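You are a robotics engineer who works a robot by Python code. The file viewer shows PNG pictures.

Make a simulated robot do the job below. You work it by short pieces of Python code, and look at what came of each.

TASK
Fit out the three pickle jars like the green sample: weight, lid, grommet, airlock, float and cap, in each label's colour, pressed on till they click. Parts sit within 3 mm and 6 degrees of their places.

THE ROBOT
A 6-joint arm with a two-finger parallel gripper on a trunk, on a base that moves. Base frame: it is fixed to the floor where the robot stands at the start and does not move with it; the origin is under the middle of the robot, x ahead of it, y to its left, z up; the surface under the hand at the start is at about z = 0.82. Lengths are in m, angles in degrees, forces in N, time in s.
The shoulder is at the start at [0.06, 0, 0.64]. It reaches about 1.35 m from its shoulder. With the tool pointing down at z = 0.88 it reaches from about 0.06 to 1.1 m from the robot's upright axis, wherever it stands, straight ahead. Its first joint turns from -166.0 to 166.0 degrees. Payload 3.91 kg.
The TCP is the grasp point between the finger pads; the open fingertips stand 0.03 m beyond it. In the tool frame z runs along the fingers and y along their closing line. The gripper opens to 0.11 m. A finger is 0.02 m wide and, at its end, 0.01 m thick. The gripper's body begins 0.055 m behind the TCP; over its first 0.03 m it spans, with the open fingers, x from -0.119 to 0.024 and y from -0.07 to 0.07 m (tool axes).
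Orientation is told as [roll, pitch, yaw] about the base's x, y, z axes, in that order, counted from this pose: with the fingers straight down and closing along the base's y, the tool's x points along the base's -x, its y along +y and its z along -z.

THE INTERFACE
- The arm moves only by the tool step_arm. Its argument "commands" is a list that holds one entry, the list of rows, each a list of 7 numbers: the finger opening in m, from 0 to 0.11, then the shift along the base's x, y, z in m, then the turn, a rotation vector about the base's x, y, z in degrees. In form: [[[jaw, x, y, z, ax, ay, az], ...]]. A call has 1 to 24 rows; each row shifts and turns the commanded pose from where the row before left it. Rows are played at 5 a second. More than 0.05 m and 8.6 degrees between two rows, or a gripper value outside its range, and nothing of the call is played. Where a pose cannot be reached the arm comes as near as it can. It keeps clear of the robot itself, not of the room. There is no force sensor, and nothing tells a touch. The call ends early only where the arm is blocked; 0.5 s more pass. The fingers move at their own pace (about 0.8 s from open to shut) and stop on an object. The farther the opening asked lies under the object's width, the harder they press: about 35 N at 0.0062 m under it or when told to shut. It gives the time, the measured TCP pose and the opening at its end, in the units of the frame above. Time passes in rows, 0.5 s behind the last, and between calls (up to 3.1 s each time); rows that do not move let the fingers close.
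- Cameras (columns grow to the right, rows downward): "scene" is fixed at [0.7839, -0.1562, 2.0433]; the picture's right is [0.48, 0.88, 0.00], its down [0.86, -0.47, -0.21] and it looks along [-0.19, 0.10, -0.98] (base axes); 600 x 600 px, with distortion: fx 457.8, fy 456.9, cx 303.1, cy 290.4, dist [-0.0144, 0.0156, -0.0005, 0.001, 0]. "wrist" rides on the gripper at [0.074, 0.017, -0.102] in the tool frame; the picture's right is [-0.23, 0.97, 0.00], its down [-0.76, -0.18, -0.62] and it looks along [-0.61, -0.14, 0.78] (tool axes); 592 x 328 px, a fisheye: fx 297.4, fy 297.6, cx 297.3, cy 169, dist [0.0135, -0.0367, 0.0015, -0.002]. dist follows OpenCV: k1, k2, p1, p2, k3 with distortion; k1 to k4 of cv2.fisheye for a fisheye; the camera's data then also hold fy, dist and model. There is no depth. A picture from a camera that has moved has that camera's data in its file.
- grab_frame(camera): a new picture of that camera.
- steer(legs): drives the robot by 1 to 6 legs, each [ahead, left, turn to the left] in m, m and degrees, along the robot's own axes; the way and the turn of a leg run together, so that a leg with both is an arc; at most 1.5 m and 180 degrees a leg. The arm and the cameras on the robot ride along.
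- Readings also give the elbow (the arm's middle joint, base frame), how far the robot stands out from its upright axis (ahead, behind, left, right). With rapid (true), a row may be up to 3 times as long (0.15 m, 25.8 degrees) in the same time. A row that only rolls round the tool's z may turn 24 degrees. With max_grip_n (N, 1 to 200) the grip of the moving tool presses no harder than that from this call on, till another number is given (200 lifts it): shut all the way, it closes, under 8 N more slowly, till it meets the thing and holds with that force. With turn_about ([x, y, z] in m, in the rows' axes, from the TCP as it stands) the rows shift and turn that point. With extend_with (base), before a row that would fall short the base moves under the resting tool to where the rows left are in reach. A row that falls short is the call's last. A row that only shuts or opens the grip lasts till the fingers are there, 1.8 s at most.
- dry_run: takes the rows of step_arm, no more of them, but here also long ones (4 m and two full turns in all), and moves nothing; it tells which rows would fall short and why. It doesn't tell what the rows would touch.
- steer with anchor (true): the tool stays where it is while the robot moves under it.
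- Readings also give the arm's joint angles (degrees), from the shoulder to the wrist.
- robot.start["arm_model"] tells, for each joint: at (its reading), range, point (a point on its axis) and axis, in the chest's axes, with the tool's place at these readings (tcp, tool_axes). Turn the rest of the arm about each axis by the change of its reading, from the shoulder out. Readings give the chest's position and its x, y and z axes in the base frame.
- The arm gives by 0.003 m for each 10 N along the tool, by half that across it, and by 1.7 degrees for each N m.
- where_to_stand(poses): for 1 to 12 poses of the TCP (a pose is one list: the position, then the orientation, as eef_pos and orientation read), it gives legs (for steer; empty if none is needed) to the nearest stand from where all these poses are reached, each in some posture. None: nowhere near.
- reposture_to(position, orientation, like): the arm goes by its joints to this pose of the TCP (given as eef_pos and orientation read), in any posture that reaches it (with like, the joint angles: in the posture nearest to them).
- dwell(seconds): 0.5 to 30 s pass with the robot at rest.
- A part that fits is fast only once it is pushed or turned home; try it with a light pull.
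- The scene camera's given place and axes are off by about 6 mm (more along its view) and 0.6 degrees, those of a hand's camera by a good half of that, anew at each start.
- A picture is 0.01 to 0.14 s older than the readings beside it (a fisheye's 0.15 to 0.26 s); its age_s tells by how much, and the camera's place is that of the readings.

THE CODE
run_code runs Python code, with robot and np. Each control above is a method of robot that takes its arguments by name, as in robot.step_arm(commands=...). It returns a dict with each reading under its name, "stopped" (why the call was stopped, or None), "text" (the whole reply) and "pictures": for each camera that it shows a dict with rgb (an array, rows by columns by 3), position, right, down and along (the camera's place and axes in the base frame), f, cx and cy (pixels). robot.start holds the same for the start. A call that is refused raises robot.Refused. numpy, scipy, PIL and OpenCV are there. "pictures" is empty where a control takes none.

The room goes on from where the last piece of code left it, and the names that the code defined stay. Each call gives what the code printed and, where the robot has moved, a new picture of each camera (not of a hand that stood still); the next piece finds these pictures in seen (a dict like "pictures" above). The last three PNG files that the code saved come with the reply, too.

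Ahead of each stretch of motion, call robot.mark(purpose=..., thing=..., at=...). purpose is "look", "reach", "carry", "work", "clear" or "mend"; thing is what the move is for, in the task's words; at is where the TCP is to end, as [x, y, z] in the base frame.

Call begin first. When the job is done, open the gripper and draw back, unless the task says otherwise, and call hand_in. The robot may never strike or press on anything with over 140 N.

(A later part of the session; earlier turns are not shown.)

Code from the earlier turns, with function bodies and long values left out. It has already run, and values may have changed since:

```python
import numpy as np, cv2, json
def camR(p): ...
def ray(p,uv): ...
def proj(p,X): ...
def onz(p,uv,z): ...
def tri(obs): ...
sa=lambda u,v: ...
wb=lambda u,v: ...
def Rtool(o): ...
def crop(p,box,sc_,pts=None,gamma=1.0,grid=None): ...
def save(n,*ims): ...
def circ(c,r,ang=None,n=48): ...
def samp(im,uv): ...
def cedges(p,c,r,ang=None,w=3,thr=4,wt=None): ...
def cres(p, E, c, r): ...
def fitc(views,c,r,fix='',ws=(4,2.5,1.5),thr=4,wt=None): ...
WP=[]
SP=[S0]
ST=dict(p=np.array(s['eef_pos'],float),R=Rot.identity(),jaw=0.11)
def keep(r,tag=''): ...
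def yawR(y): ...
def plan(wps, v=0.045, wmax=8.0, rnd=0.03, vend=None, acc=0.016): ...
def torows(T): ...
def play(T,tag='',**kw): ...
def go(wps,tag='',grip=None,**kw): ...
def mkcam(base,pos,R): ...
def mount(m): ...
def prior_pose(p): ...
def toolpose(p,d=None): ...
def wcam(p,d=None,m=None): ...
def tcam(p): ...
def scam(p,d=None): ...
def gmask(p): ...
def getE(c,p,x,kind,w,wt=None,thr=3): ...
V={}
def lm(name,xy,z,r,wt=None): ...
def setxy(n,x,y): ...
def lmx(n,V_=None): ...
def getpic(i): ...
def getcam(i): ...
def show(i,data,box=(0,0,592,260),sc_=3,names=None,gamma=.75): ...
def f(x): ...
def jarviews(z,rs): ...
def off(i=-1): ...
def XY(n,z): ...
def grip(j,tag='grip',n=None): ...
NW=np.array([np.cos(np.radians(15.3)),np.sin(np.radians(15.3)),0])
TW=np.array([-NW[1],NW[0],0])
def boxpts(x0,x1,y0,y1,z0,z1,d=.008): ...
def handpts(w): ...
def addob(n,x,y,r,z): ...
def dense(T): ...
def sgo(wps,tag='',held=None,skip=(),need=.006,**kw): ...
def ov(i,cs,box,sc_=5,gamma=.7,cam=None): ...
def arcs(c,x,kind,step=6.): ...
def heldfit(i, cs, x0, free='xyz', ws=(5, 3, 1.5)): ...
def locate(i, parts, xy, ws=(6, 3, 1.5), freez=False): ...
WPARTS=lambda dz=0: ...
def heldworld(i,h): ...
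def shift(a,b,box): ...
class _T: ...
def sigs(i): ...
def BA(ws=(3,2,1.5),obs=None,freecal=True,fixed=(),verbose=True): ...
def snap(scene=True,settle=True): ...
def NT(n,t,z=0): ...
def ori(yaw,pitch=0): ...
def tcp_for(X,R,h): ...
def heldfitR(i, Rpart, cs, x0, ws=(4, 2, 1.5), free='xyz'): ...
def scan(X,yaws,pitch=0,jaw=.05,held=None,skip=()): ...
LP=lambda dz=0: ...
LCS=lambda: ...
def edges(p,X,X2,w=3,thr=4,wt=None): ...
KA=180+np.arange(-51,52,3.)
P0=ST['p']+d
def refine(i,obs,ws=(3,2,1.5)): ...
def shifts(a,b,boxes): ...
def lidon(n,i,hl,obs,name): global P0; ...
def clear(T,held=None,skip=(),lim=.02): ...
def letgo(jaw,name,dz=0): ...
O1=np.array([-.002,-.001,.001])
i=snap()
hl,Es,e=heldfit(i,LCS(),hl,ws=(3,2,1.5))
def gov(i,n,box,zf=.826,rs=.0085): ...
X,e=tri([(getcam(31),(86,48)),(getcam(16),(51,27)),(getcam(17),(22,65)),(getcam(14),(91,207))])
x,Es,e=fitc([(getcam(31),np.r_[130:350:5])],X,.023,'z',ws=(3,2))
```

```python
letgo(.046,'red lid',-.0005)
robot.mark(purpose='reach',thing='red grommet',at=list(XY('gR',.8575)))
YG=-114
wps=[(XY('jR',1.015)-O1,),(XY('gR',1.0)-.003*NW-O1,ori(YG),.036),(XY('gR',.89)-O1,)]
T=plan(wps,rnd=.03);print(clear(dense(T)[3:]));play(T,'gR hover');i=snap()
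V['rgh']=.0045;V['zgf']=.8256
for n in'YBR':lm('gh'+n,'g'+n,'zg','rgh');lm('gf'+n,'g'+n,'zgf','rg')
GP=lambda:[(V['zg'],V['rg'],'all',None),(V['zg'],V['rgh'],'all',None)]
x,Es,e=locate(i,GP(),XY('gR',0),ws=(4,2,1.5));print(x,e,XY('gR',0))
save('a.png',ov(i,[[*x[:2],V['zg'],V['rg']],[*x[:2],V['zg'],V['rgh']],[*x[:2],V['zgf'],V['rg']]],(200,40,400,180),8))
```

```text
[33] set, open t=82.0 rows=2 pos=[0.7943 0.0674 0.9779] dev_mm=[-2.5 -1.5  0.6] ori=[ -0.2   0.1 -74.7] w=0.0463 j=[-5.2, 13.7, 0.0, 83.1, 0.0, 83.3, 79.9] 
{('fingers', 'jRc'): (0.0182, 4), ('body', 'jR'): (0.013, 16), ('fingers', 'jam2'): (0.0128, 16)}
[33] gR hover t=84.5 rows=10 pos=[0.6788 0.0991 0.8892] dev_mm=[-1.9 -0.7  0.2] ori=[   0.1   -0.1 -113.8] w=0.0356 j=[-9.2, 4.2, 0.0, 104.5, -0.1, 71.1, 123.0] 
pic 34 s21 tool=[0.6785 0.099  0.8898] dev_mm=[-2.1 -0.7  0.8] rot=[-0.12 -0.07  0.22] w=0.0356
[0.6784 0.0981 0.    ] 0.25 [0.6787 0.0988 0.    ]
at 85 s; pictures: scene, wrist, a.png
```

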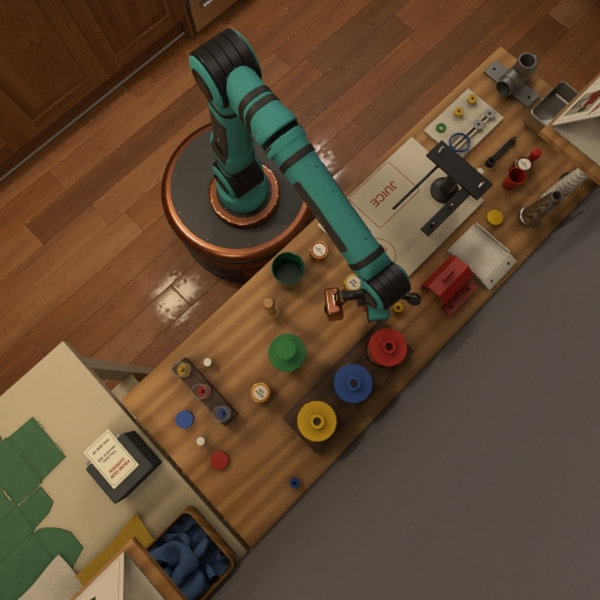

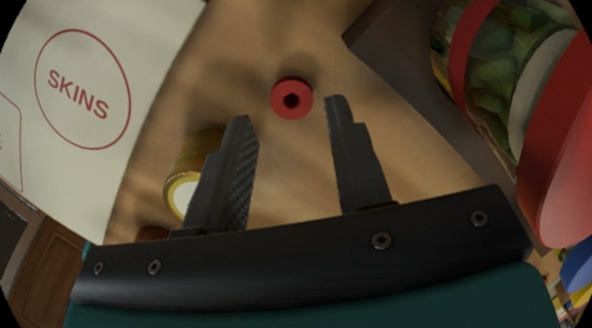

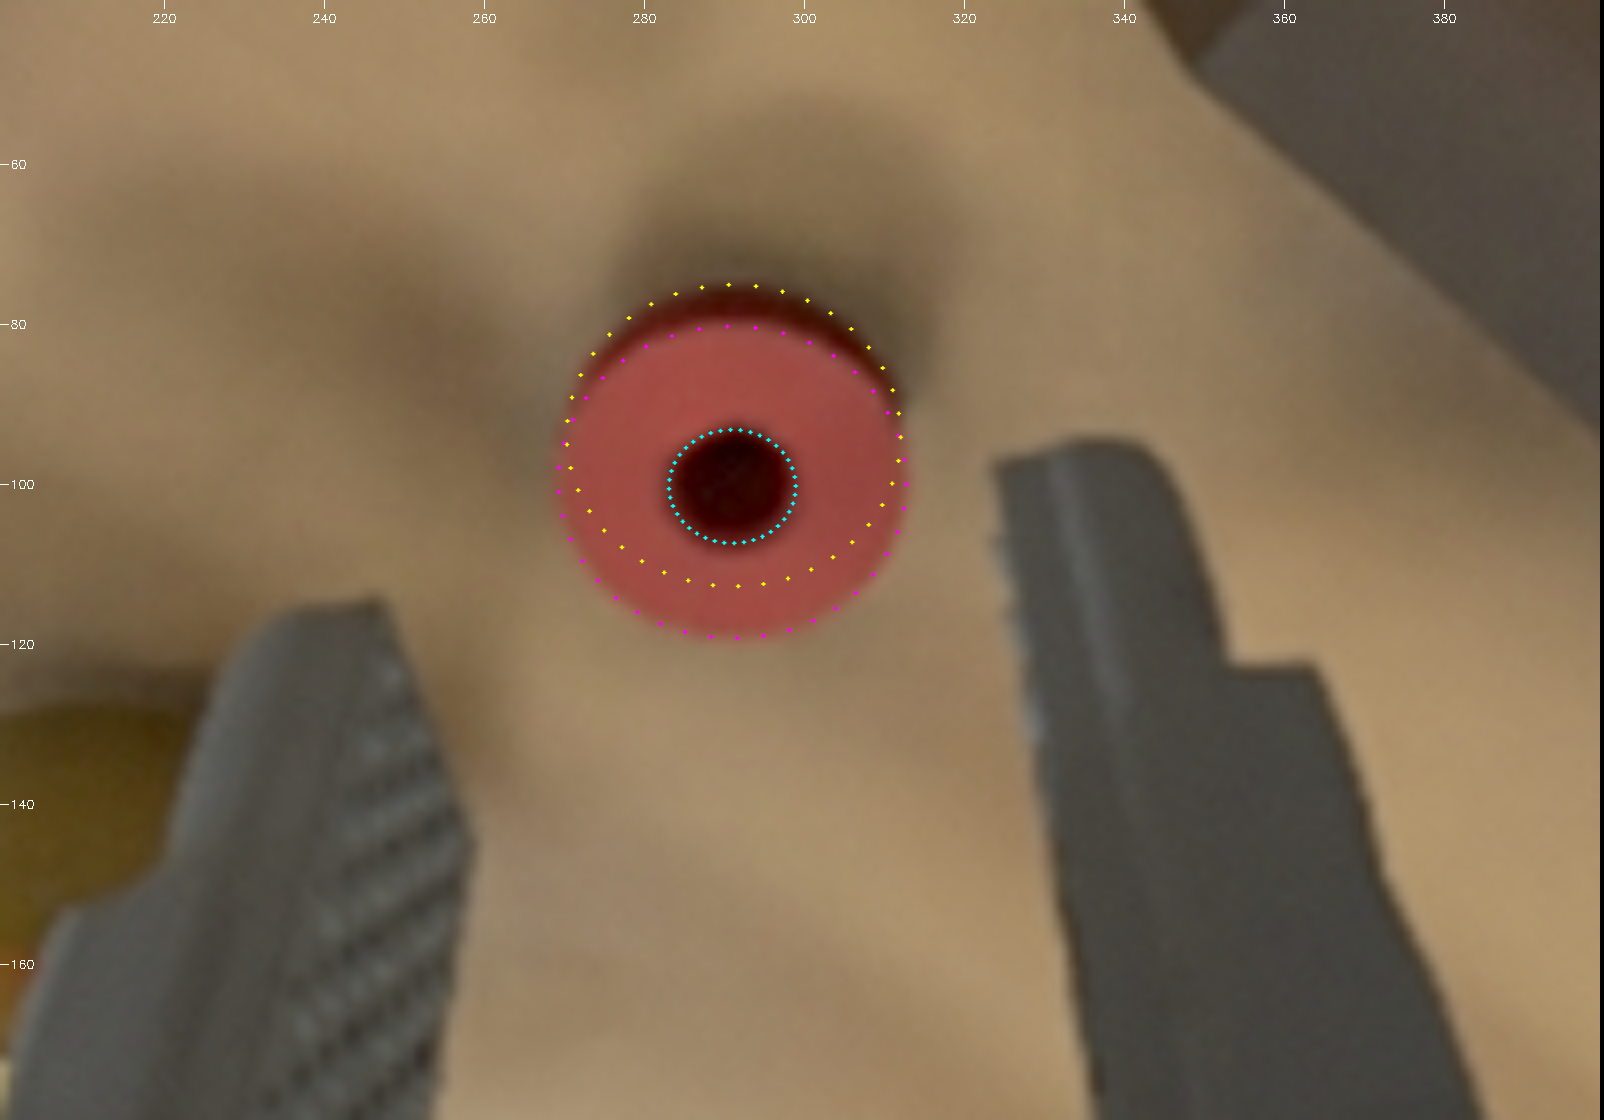

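```python
V['zgf']=.8266
o_=off(i);G=np.r_[x[:2],.8576]
sgo([(G-o_,)],'gR down',vend=.006);grip(0.0);i=snap(False)
GCS=lambda:[(0,V['rg'],np.r_[-60:61:6,120:241:6],None),(0,V['rgh'],'all',None),(V['zg']-V['zgf'],V['rg'],180+np.arange(-45,46,5.),None)]
hg,Es,e=heldfit(i,GCS(),(0,0,.024),ws=(3,2,1.5));print('held',hg,e,toolpose(WP[i])[0][2]-V['zg'])
ia=i
k='s%d'%(len(SP)-1);x,_,e=locate(k,[(.9475,V['rl'],'far',None),(.96,V['rlh'],'all',None)],XY('jR',0),ws=(2,1.5));setxy('LR',*x[:2]);print(x)
robot.mark(purpose='carry',thing='red grommet',at=list(XY('LR',.991)))
HG=(.0125,.024,.038,.025)
sgo([(np.r_[G[:2],1.018]-o_,),(XY('LR',1.02)-O1,ori(-106)),(XY('LR',1.005)-O1,)],'gR over lid',held=HG,rnd=.035,vend=.006,need=.005);i=snap()
LIDP=lambda:[(V['zL'],V['rl'],np.r_[-180:180:4],None),(V['zL'],V['rlc'],180+np.arange(-50,51,5.),None)]
x,Es,e=locate(i,LIDP(),XY('LR',0),ws=(4,2,1.5),freez=True);print('lid',x,e,locate(i,LIDP(),x,ws=(2,1.5))[::2])
hg,Es,e=heldfit(i,GCS(),hg,ws=(3,2,1.5));print('held',hg,e,heldworld(i,hg))
save('a.png',ov(i,[[*heldworld(i,hg),V['rg']],[[*x[:2],V['zL']+x[2],V['rl']],[*x[:2],V['zLc']+x[2],V['rlc']],[*x[:2],V['zLc']+x[2],V['rlh']]]],(190,10,390,190),7))
save('b.png',crop(WP[ia],(230,70,350,170),8,None,.6,10))
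```

```text
clearance {('body', 'jR'): (0.0097, 5), ('fingers', 'jam2'): (0.0112, 5)}
[34] gR down t=86.2 rows=3 pos=[0.6798 0.0976 0.8579] dev_mm=[-0.8 -1.3  1.1] ori=[   0.1   -0.1 -113.8] w=0.0356 j=[-9.1, 5.0, 0.0, 106.9, -0.1, 67.8, 122.9] 
[34] grip t=87.2 rows=1 pos=[0.6787 0.0981 0.8568] dev_mm=[-1.9 -0.8 -0. ] ori=[  -0.1    0.  -114.2] w=0.0224 j=[-9.1, 5.0, 0.0, 107.0, -0.2, 67.9, 123.4] 
pic 35 s21 tool=[0.6786 0.0984 0.8571] dev_mm=[-2.  -0.5  0.2] rot=[-0.03 -0.   -0.24] w=0.0225
held [0.002  0.0003 0.0211] 0.14645684426029404 0.02330267366802452
[0.7932 0.0674 0.    ]
clearance {('body', 'jR'): (0.0097, 0), ('fingers', 'jam2'): (0.0152, 0), ('held', 'jRc'): (0.006, 19), ('fingers', 'jRc'): (0.014, 19), ('held', 'jR'): (0.018, 19)}
[35] gR over lid t=90.2 rows=10 pos=[0.7923 0.0681 1.0053] dev_mm=[-2.9 -0.3  1.3] ori=[   0.     0.  -105.9] w=0.0225 j=[-5.3, 13.4, 0.0, 80.7, 0.0, 85.7, 111.1] 
pic 36 s22 tool=[0.7932 0.068  1.005 ] dev_mm=[-2.  -0.5  1. ] rot=[ 0.03 -0.01  0.14] w=0.0225
lid [ 0.7931  0.0678 -0.0016] 0.25 (array([0.7932, 0.068 , 0.    ]), 0.48)
held [0.0023 0.0003 0.0206] 0.48128136089158374 [0.7941 0.0701 0.9844]
at 91 s; pictures: scene, wrist, a.png, b.png
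```

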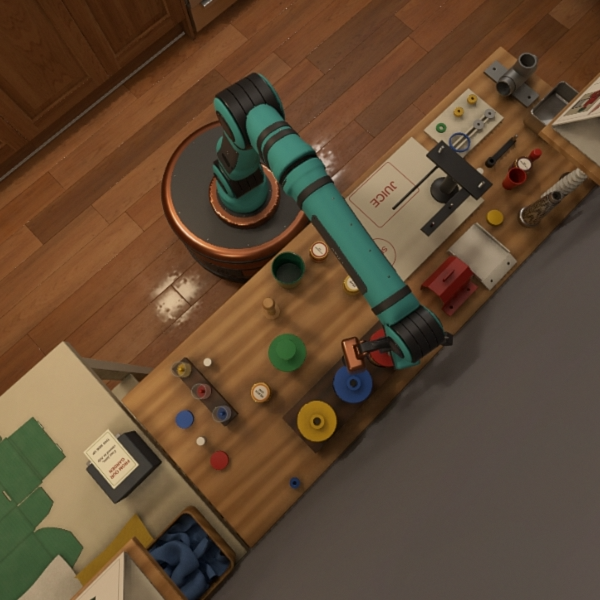

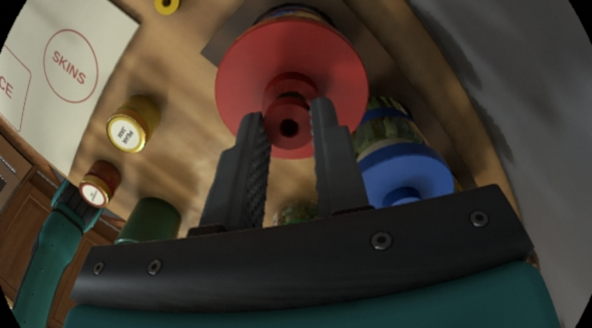

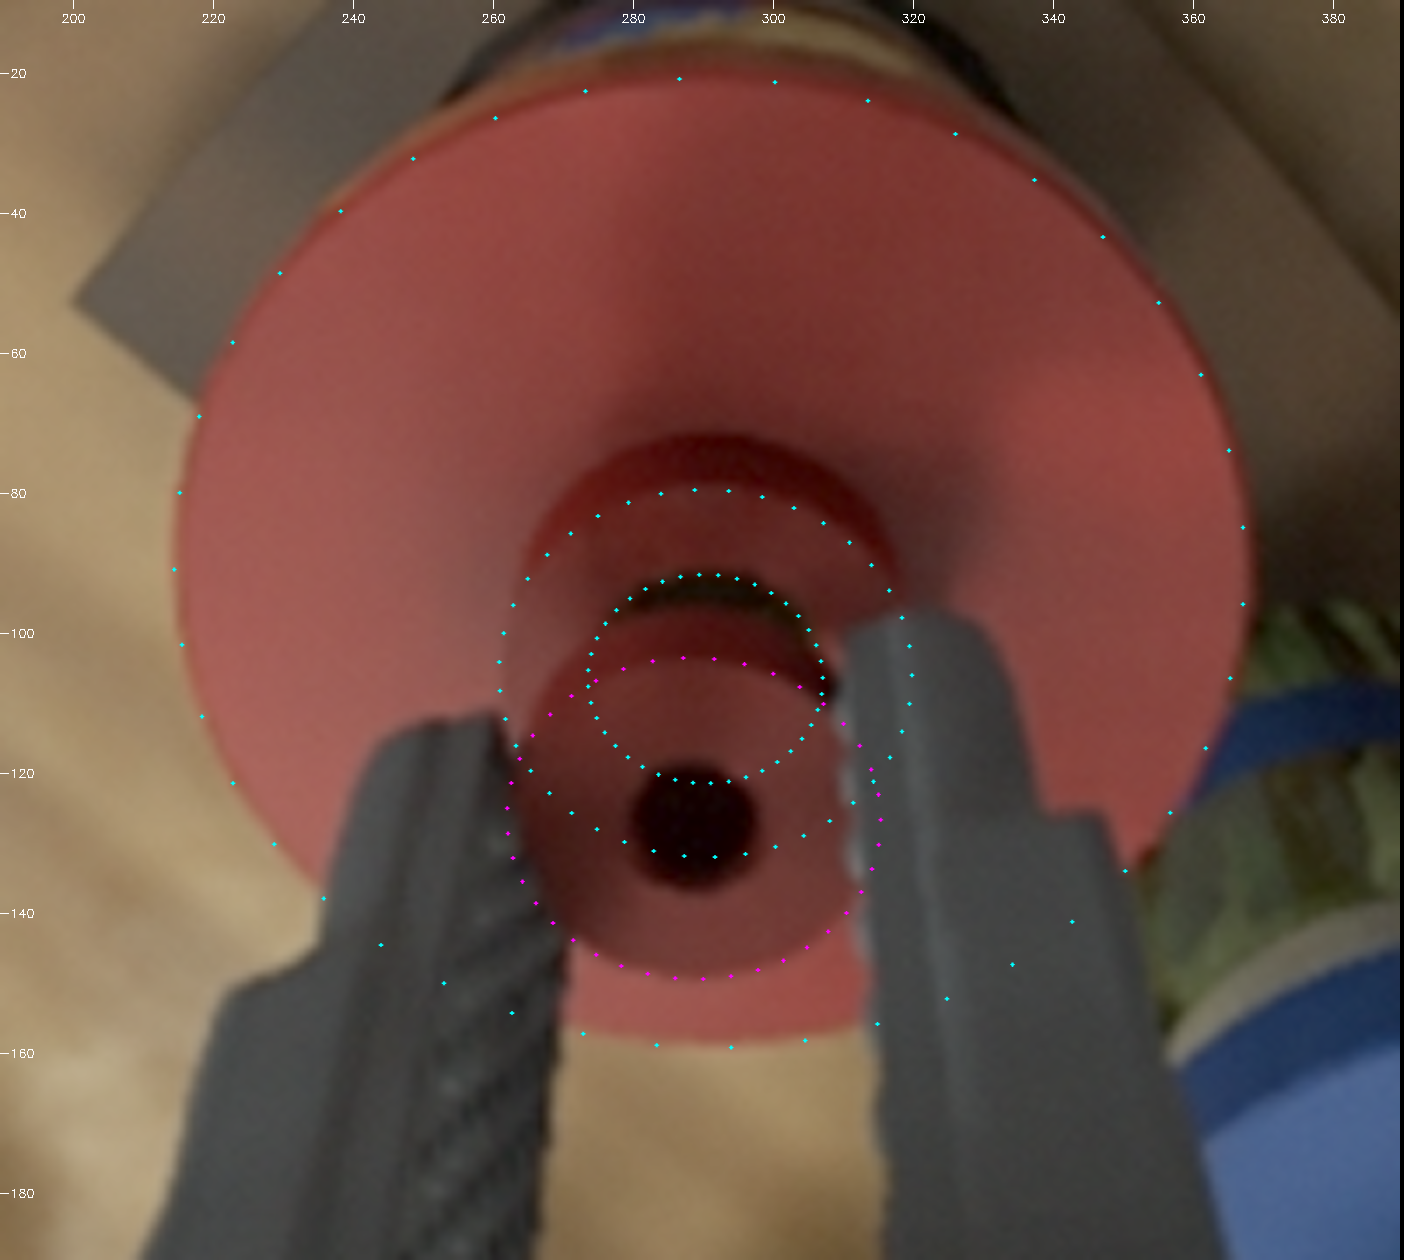

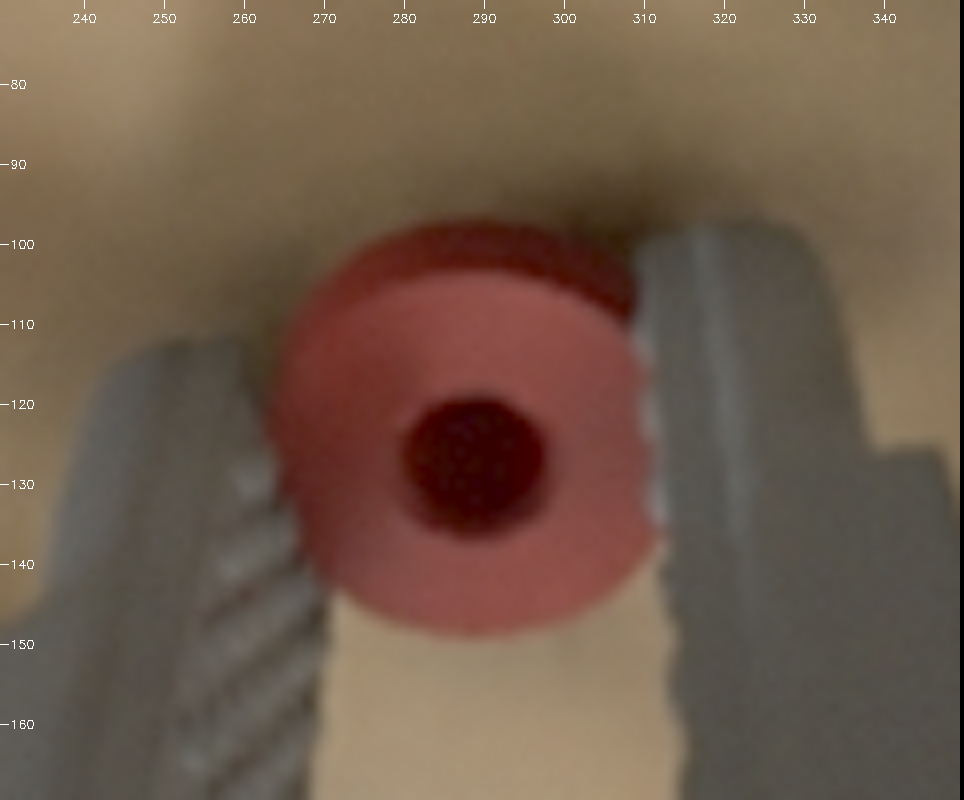

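```python
LIDP=lambda:[(V['zL'],V['rl'],np.r_[-104:105:4],None),(V['zLb'],V['rl'],180+np.arange(-60,61,4.),None),(V['zL'],V['rlc'],180+np.arange(-50,51,5.),None),(V['zLc'],V['rlh'],180+np.arange(-40,41,8.),None)]
a=locate(i,LIDP(),XY('LR',0),ws=(3,2,1.5),freez=True);b=locate(i,LIDP(),a[0],ws=(2,1.5));print(a[::2],b[::2])
hg,Es,e=heldfit(i,GCS()[:2],(0.0008,0,.0232),free='xy',ws=(2,1.5));print('held',hg,e,heldworld(i,hg))
x=a[0]
save('a.png',crop(WP[i],(190,10,390,190),7,[np.vstack(a[1]),np.vstack([proj(getcam(i),circ([*x[:2],q[0]+x[2]],q[1],n=30)) for q in LIDP()])],.6,20))
```

```text
(array([ 0.7936,  0.0684, -0.0007]), 0.28) (array([0.7939, 0.0685, 0.    ]), 0.36)
held [ 0.0009 -0.0001  0.0232] 0.40584464266428877 [0.7934 0.0688 0.9818]
at 91 s; pictures: a.png
```

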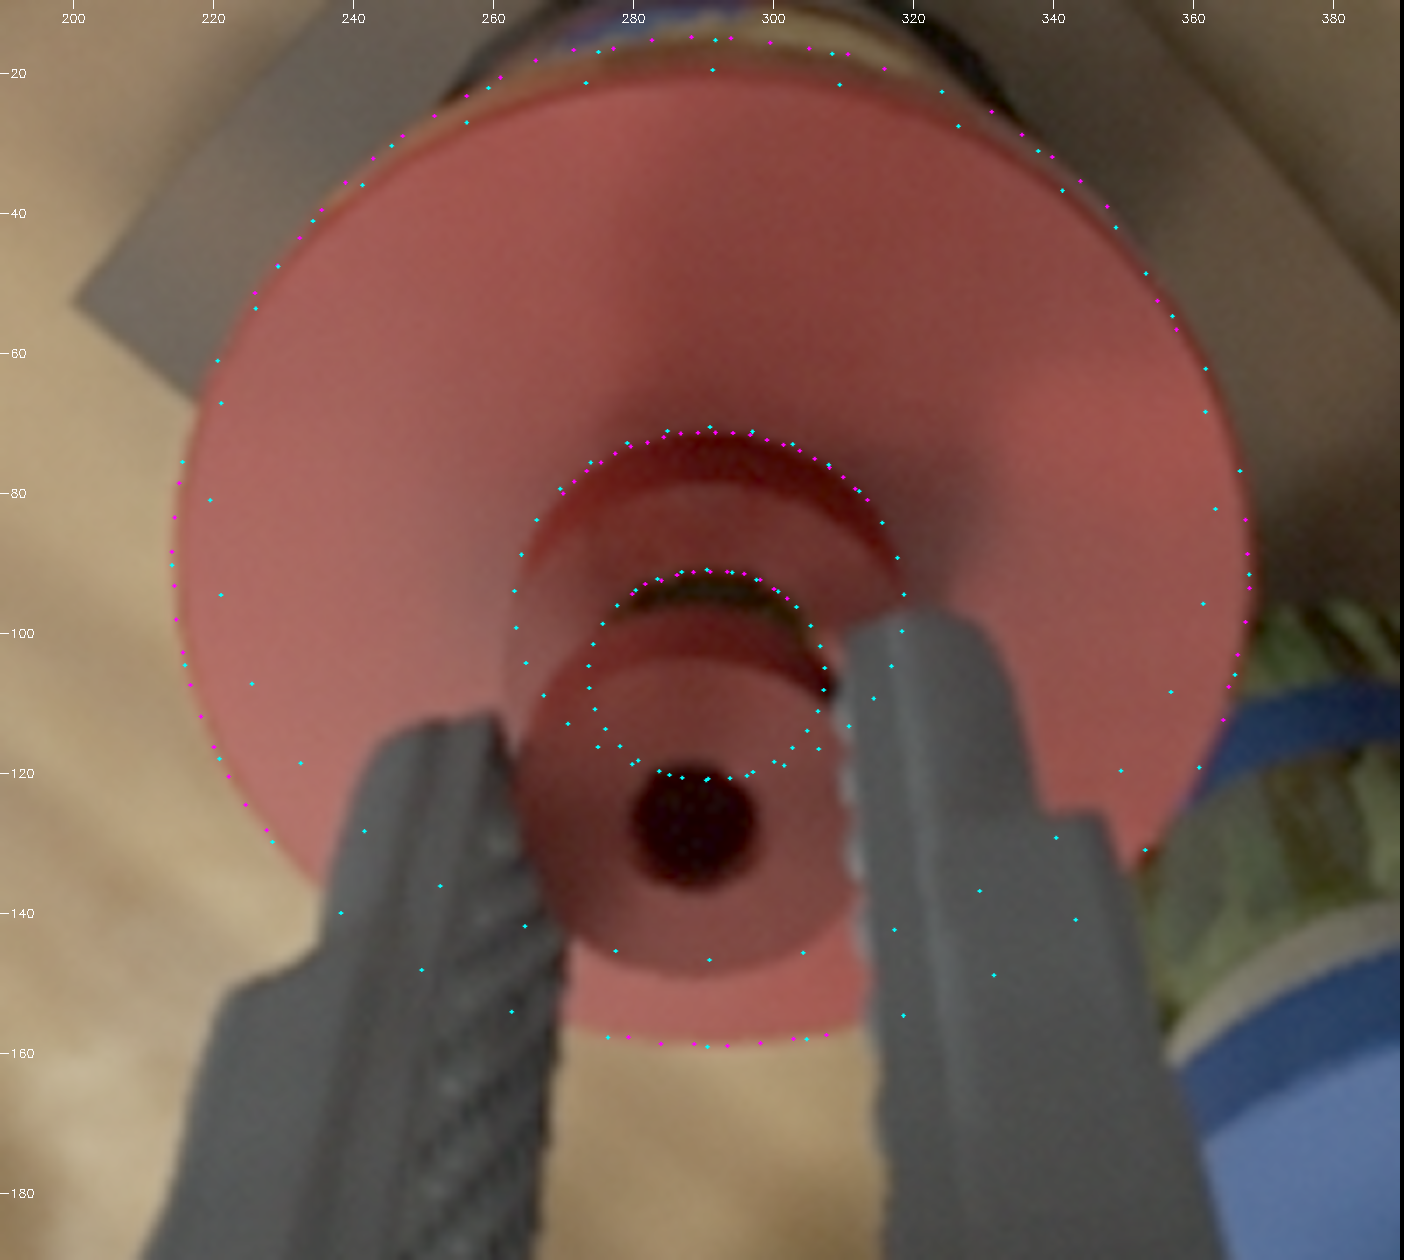

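```python
def lidrel(i,n,parts=None):
    a=locate(i,parts or LIDP()[:2],XY('L'+n,0),ws=(4,2,1.5),freez=True);t,R=toolpose(WP[i]);X=np.r_[a[0][:2],V['zL']+a[0][2]]
    return X,R.T@(X-t),a[2]
def pressfit(d,name,tool_z,seat=.003,press=.009,pull=.0035,lead=.008,tol=.0035):
    global P0
    P0=ST['p']+d;zt=tool_z+d[2];print(d,zt)
    robot.mark(purpose='work',thing=name,at=list(P0))
    r=go([(P0+[0,0,lead],),(P0+[0,0,-seat],)],'seat',v=.008,acc=.004,vend=.003)
    if r['eef_pos'][2]>zt+tol:print('not down');snap(False);return None
    go([(P0+[0,0,-press],)],'press',v=.004,acc=.004);a=snap(False)
    go([(P0+[0,0,pull],)],'pull',v=.008,acc=.008);b=snap(False)
    return a,b
setxy('LR',*x[:2])
d=np.r_[x[:2],V['zLc']+x[2]+.007]-heldworld(i,hg)
ab=pressfit(d,'red grommet',toolpose(WP[i])[0][2],lead=.009)
if ab:
    for k in ab:print(lidrel(k,'R'),heldfit(k,GCS()[:2],hg,free='xy',ws=(2,1.5))[::2])
    shifts(*ab,dict(lidL=(205,40,250,125),lidR=(335,40,385,120),grom=(268,105,308,150),jam=(95,95,165,160)))
    save('a.png',*[crop(WP[k],(200,10,390,190),5,None,.6,20) for k in ab])
```

```text
[ 0.0002 -0.0004 -0.0157] 0.9892790862277516
[36] seat t=91.8 rows=4 pos=[0.7927 0.0661 0.9889] dev_mm=[-2.7 -1.9  3.6] ori=[   0.    -0.1 -105.8] w=0.0225 j=[-5.2, 13.5, 0.0, 82.3, -0.1, 84.2, 111.1] 
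[36] press t=92.5 rows=2 pos=[0.7925 0.0662 0.9887] dev_mm=[-2.9 -1.8  9.4] ori=[   0.2    0.  -105.8] w=0.0225 j=[-5.2, 13.4, 0.0, 82.4, -0.1, 83.9, 111.2] 
pic 37 s22 tool=[0.7931 0.066  0.9889] dev_mm=[-2.4 -2.   9.7] rot=[-0.02 -0.32  0.12] w=0.0225
[37] pull t=93.8 rows=2 pos=[0.7931 0.0674 0.9883] dev_mm=[-2.3 -0.6 -3.5] ori=[  -0.1   -0.2 -105.8] w=0.0224 j=[-5.3, 13.5, 0.0, 82.2, -0.1, 84.3, 111.1] 
pic 38 s22 tool=[0.793  0.067  0.9892] dev_mm=[-2.5 -1.  -2.6] rot=[-0.03  0.08  0.18] w=0.0224
(array([0.7937, 0.0676, 0.9465]), array([0.0016, 0.    , 0.0424]), 0.21) (array([ 0.0007, -0.    ,  0.0232]), np.float64(0.3149878610594934))
(array([0.7934, 0.0685, 0.9466]), array([0.0016, 0.    , 0.0425]), 0.13) (array([ 0.0007, -0.0001,  0.0232]), np.float64(0.3853706916393175))
37 38 [('lidL', array([ 0.29, -0.42])), ('lidR', array([0.18, 0.1 ])), ('grom', array([0.03, 0.01])), ('jam', array([ 0.63, -0.75]))]
at 94 s; pictures: scene, wrist, a.png
```

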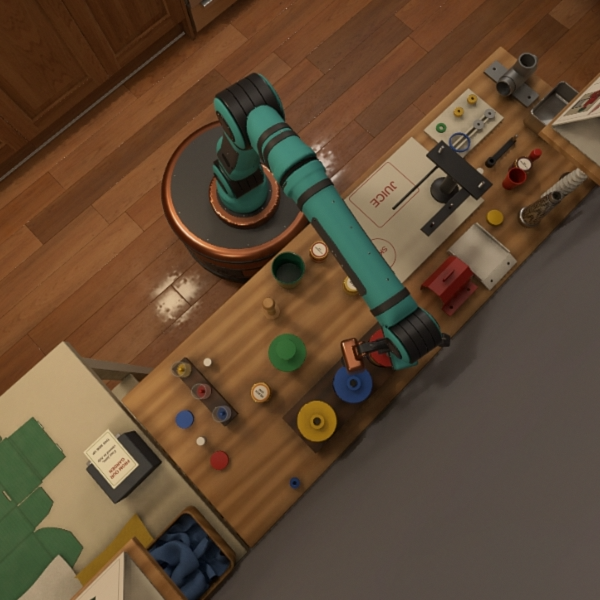

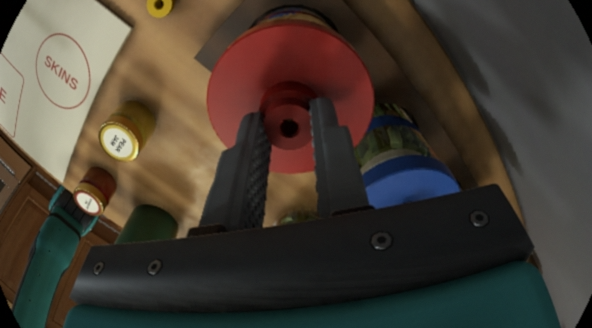

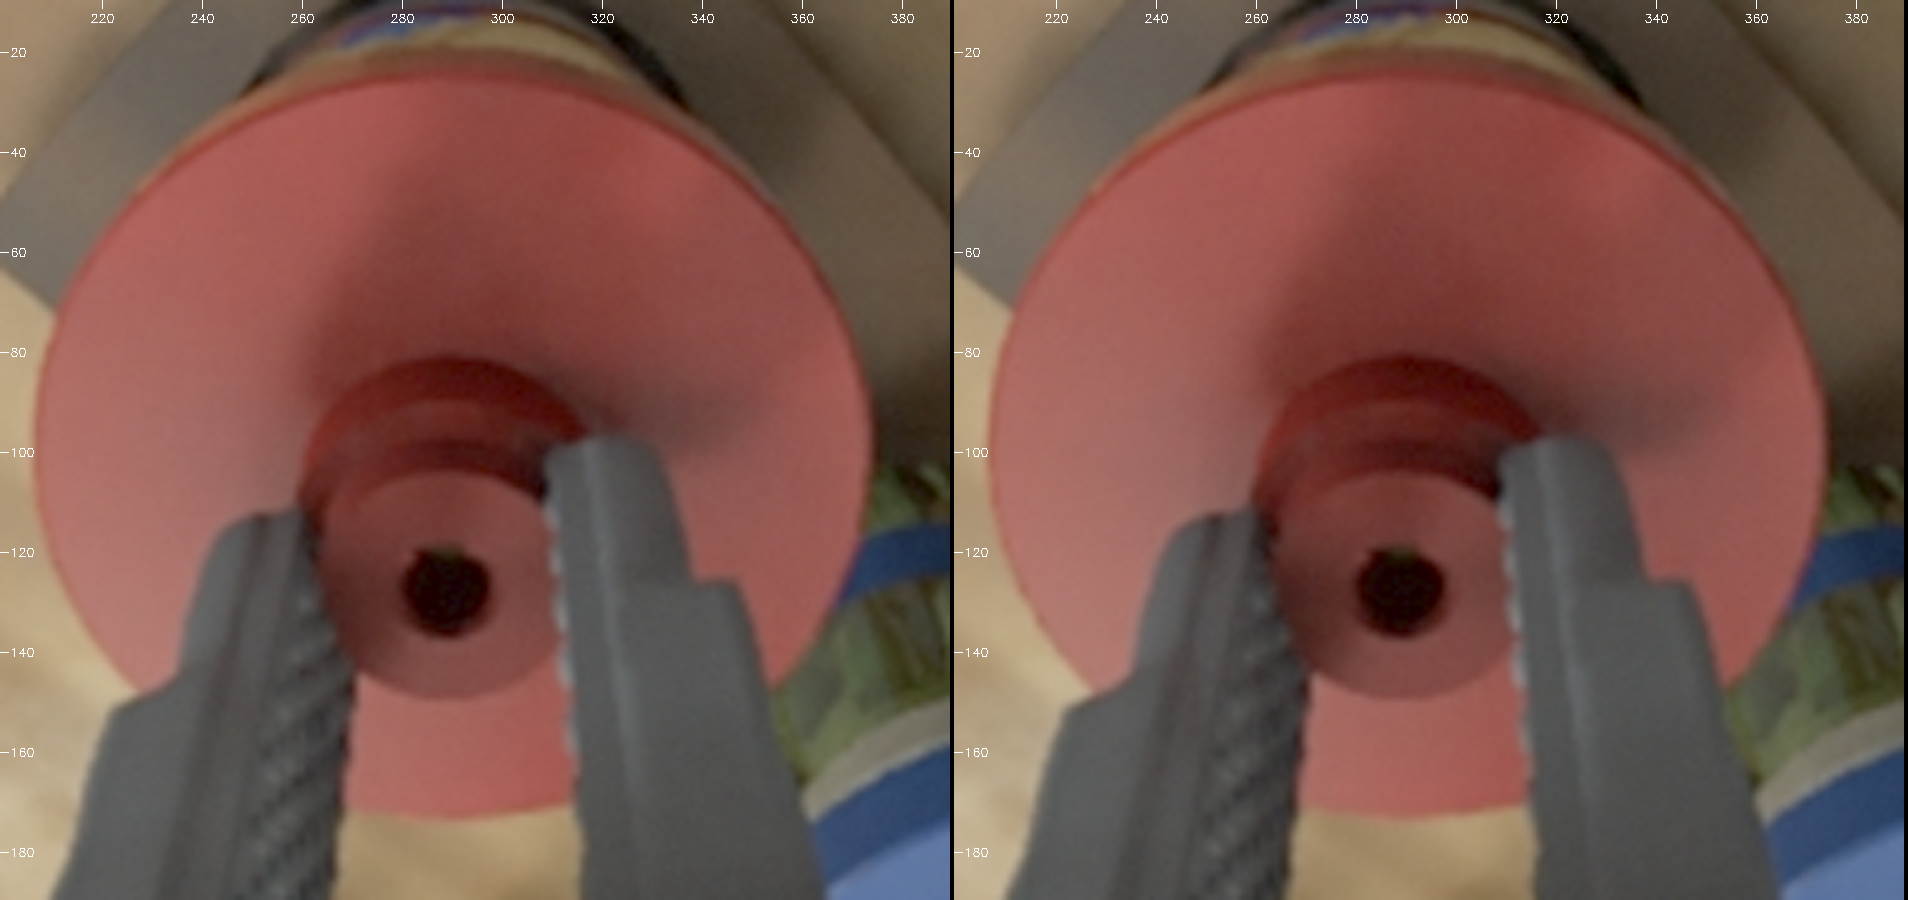

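```python
letgo(.036,'red grommet')
addob('jRc',V['LR.x'],V['LR.y'],.016,.967)
robot.mark(purpose='reach',thing='yellow grommet',at=list(XY('gY',.8575)))
wps=[(XY('LR',1.02)-O1,),(XY('gY',1.0)+.004*TW-O1,ori(-106),.038),(XY('gY',.89)-O1,)]
T=plan(wps,rnd=.025);print(clear(dense(T)[3:]));play(T,'gY hover');i=snap()
x,Es,e=locate(i,GP(),XY('gY',0),ws=(4,2,1.5));print(x,e,XY('gY',0))
save('a.png',ov(i,[[*x[:2],V['zg'],V['rg']],[*x[:2],V['zg'],V['rgh']],[*x[:2],V['zgf'],V['rg']]],(220,50,380,160),7))
```

```text
[38] set, open t=95.2 rows=2 pos=[0.7932 0.0672 0.9881] dev_mm=[-2.2 -0.8 -0.2] ori=[  -0.1   -0.1 -105.8] w=0.0363 j=[-5.2, 13.5, 0.0, 82.2, -0.1, 84.2, 111.0] 
{('fingers', 'jRc'): (0.0157, 1), ('bracket', 'jR'): (0.0187, 12), ('body', 'jR'): (0.0193, 12)}
[38] gY hover t=97.2 rows=8 pos=[0.7176 0.1696 0.8891] dev_mm=[-2.9 -1.4  0.1] ori=[   0.    -0.3 -105.8] w=0.0373 j=[-14.5, 9.2, 0.0, 98.4, -0.3, 72.5, 120.5] 
pic 39 s23 tool=[0.7176 0.1697 0.89  ] dev_mm=[-2.9 -1.3  1. ] rot=[-0.32  0.07  0.17] w=0.0373
[0.7176 0.1695 0.    ] 0.37 [0.7185 0.17   0.    ]
at 98 s; pictures: scene, wrist, a.png
```

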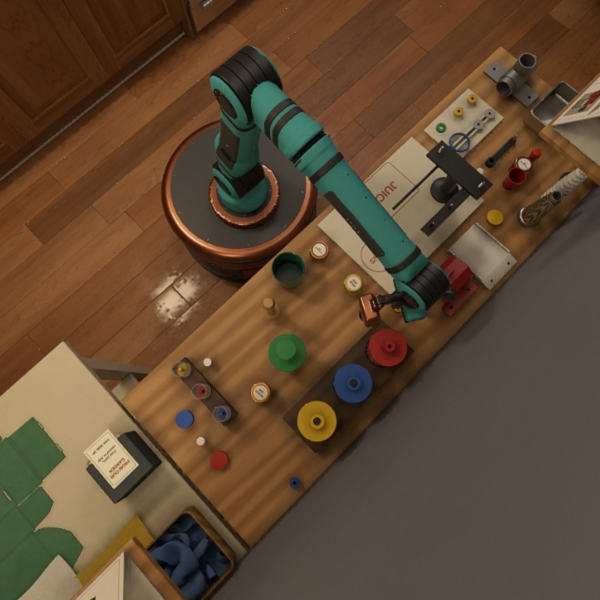

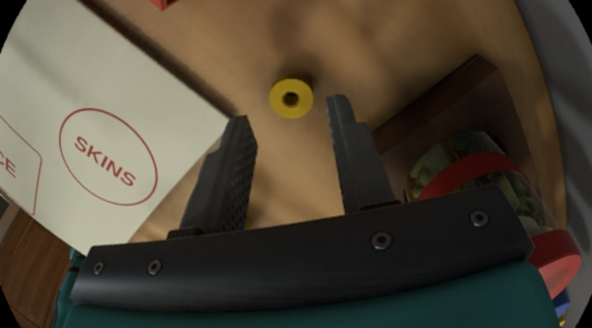

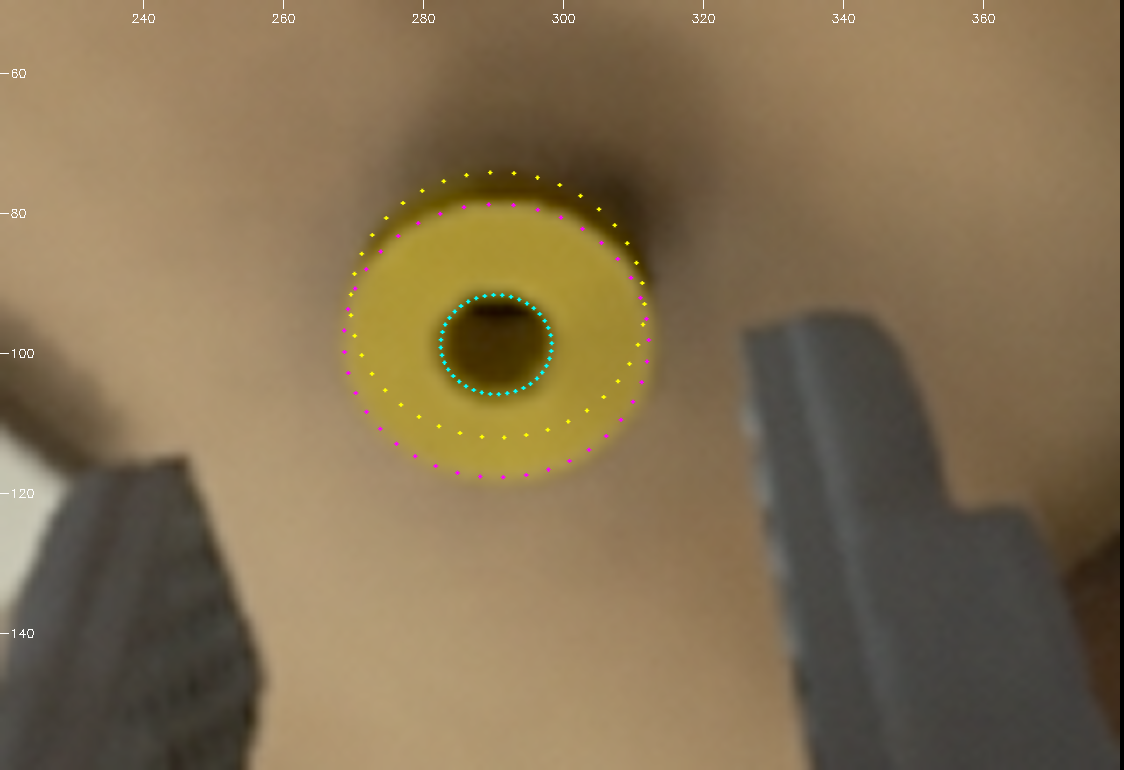

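```python
o_=off(i);G=np.r_[x[:2],.858]
sgo([(G-o_,)],'gY down',vend=.006);grip(0.0);i=snap(False)
zg_=toolpose(WP[i])[0][2]-V['zg']
hg,Es,e=heldfit(i,GCS()[:2],(0,0,zg_),free='xy',ws=(3,2,1.5));print('held',hg,e,heldfit(i,GCS(),hg,ws=(2,1.5))[::2])
robot.mark(purpose='carry',thing='yellow grommet',at=list(XY('LY',.991)))
sgo([(np.r_[G[:2],1.025]-o_,),(XY('LY',1.025)-O1,),(XY('LY',1.005)-O1,)],'gY over lid',held=HG,rnd=.04,vend=.006,need=.005);i=snap()
a=locate(i,LIDP(),XY('LY',0),ws=(4,2,1.5),freez=True);b=locate(i,LIDP(),a[0],ws=(2,1.5));print(a[::2],b[::2]);x=a[0]
hg,Es,e=heldfit(i,GCS()[:2],hg,free='xy',ws=(2,1.5));print('held',hg,e,heldworld(i,hg))
save('a.png',crop(WP[i],(190,10,390,190),7,[np.vstack(a[1]+Es),np.vstack([proj(getcam(i),circ([*x[:2],q[0]+x[2]],q[1],n=30)) for q in LIDP()])],.6,20))
```

```text
clearance {('body', 'jR'): (0.0157, 3), ('bracket', 'jR'): (0.0187, 0)}
[39] gY down t=98.8 rows=3 pos=[0.7195 0.1701 0.8577] dev_mm=[-1.  -0.7  0.7] ori=[   0.1   -0.3 -105.8] w=0.0373 j=[-14.6, 10.0, 0.0, 100.7, -0.3, 69.2, 120.6] 
[39] grip t=99.4 rows=1 pos=[0.7185 0.1701 0.8552] dev_mm=[-2.  -0.7 -1.8] ori=[   0.1    0.  -105.9] w=0.0236 j=[-14.4, 10.0, 0.0, 100.8, 0.1, 68.9, 120.3] 
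pic 40 s23 tool=[0.7186 0.1701 0.8565] dev_mm=[-1.9 -0.7 -0.5] rot=[ 0.04 -0.1   0.1 ] w=0.0236
held [-0.0006  0.0001  0.0227] 0.30059223455160355 (array([0.0006, 0.0003, 0.0206]), np.float64(0.25728557266074514))
clearance {('body', 'jR'): (0.0157, 0), ('bracket', 'jR'): (0.0187, 0), ('held', 'jRc'): (0.019, 13), ('held', 'jYc'): (0.006, 29), ('fingers', 'jYc'): (0.014, 29), ('held', 'jY'): (0.018, 29)}
[40] gY over lid t=104.0 rows=15 pos=[ 0.8585 -0.1638  1.0048] dev_mm=[-2.1 -1.6  0.8] ori=[   0.1    0.1 -105.9] w=0.0236 j=[11.6, 21.6, 0.0, 69.0, 0.2, 89.1, 94.3] 
pic 41 s24 tool=[ 0.8584 -0.1628  1.0048] dev_mm=[-2.2 -0.6  0.8] rot=[ 0.13 -0.09  0.08] w=0.0236
(array([ 0.8593, -0.1631, -0.0018]), 0.29) (array([ 0.8599, -0.1628,  0.    ]), 0.31)
held [-0.0007 -0.0002  0.0227] 0.42228176745467627 [ 0.858  -0.1633  0.9821]
at 104 s; pictures: scene, wrist, a.png
```

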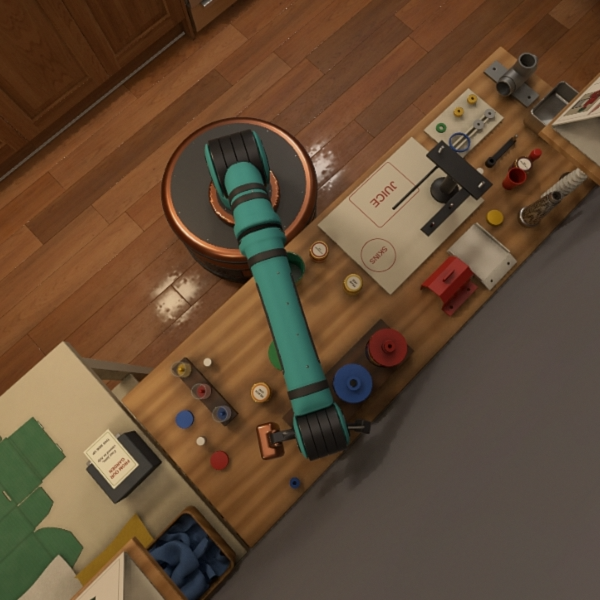

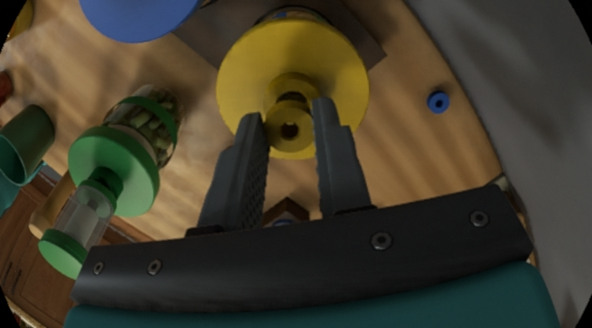

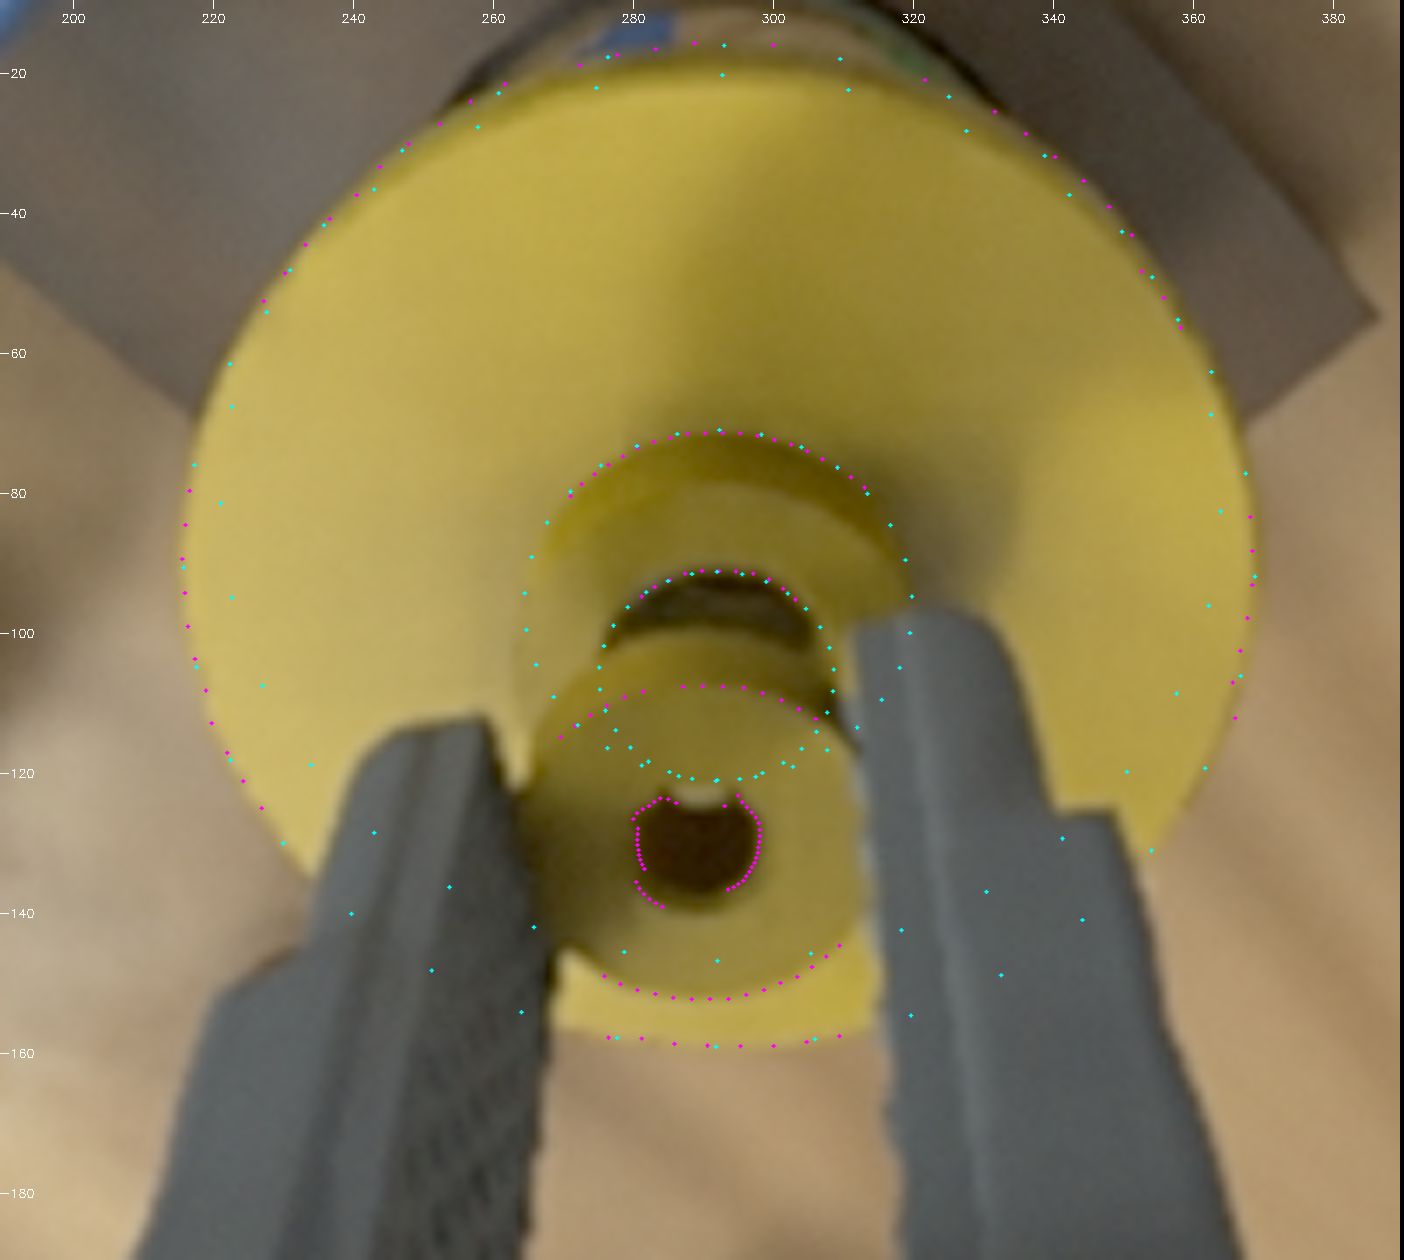

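```python
x=(a[0]+b[0])/2;setxy('LY',*x[:2])
d=np.r_[x[:2],V['zLc']+x[2]+.007]-heldworld(i,hg)
ab=pressfit(d,'yellow grommet',toolpose(WP[i])[0][2],lead=.009,pull=.003)
if ab:
    for k in ab:print(lidrel(k,'Y'),heldfit(k,GCS()[:2],hg,free='xy',ws=(2,1.5))[::2])
    shifts(*ab,dict(lidL=(205,40,250,125),lidR=(335,40,385,120),grom=(268,105,308,150),smp=(60,120,165,220)))
    save('a.png',*[crop(WP[k],(200,10,390,190),5,None,.6,20) for k in ab])
```

```text
[ 0.0015  0.0004 -0.0162] 0.9885790102849438
[41] seat t=105.7 rows=4 pos=[ 0.86   -0.1632  0.9889] dev_mm=[-2.1 -1.4  4.1] ori=[   0.1    0.  -105.9] w=0.0236 j=[11.6, 21.6, 0.0, 70.7, 0.1, 87.3, 94.3] 
[41] press t=106.4 rows=2 pos=[ 0.8599 -0.1631  0.9889] dev_mm=[-2.2 -1.3 10.1] ori=[   0.2    0.  -105.9] w=0.0236 j=[11.5, 21.7, 0.0, 70.7, 0.1, 87.3, 94.4] 
pic 42 s24 tool=[ 0.8595 -0.1628  0.9885] dev_mm=[-2.6 -0.9  9.7] rot=[ 0.   -0.16  0.1 ] w=0.0236
[42] pull t=107.8 rows=2 pos=[ 0.8595 -0.162   0.9917] dev_mm=[-2.6 -0.2  0.9] ori=[   0.1    0.1 -105.9] w=0.0236 j=[11.6, 21.7, 0.0, 70.3, 0.2, 87.8, 94.3] 
pic 43 s24 tool=[ 0.8608 -0.1621  0.9923] dev_mm=[-1.4 -0.3  1.5] rot=[ 0.16 -0.1   0.12] w=0.0236
(array([ 0.8598, -0.1626,  0.9468]), array([0.0002, 0.0001, 0.0417]), 0.2) (array([-0.0002, -0.0004,  0.0227]), np.float64(0.313385194313369))
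(array([ 0.8601, -0.1622,  0.9476]), array([-0.0004, -0.0007,  0.0447]), 0.17) (array([-0.0004, -0.0002,  0.0227]), np.float64(0.570232741450389))
42 43 [('lidL', array([ 0.31, -0.37])), ('lidR', array([-2.01, -0.55])), ('grom', array([ 0.03, -0.01])), ('smp', array([ 1.1 , -1.77]))]
at 108 s; pictures: scene, wrist, a.png
```

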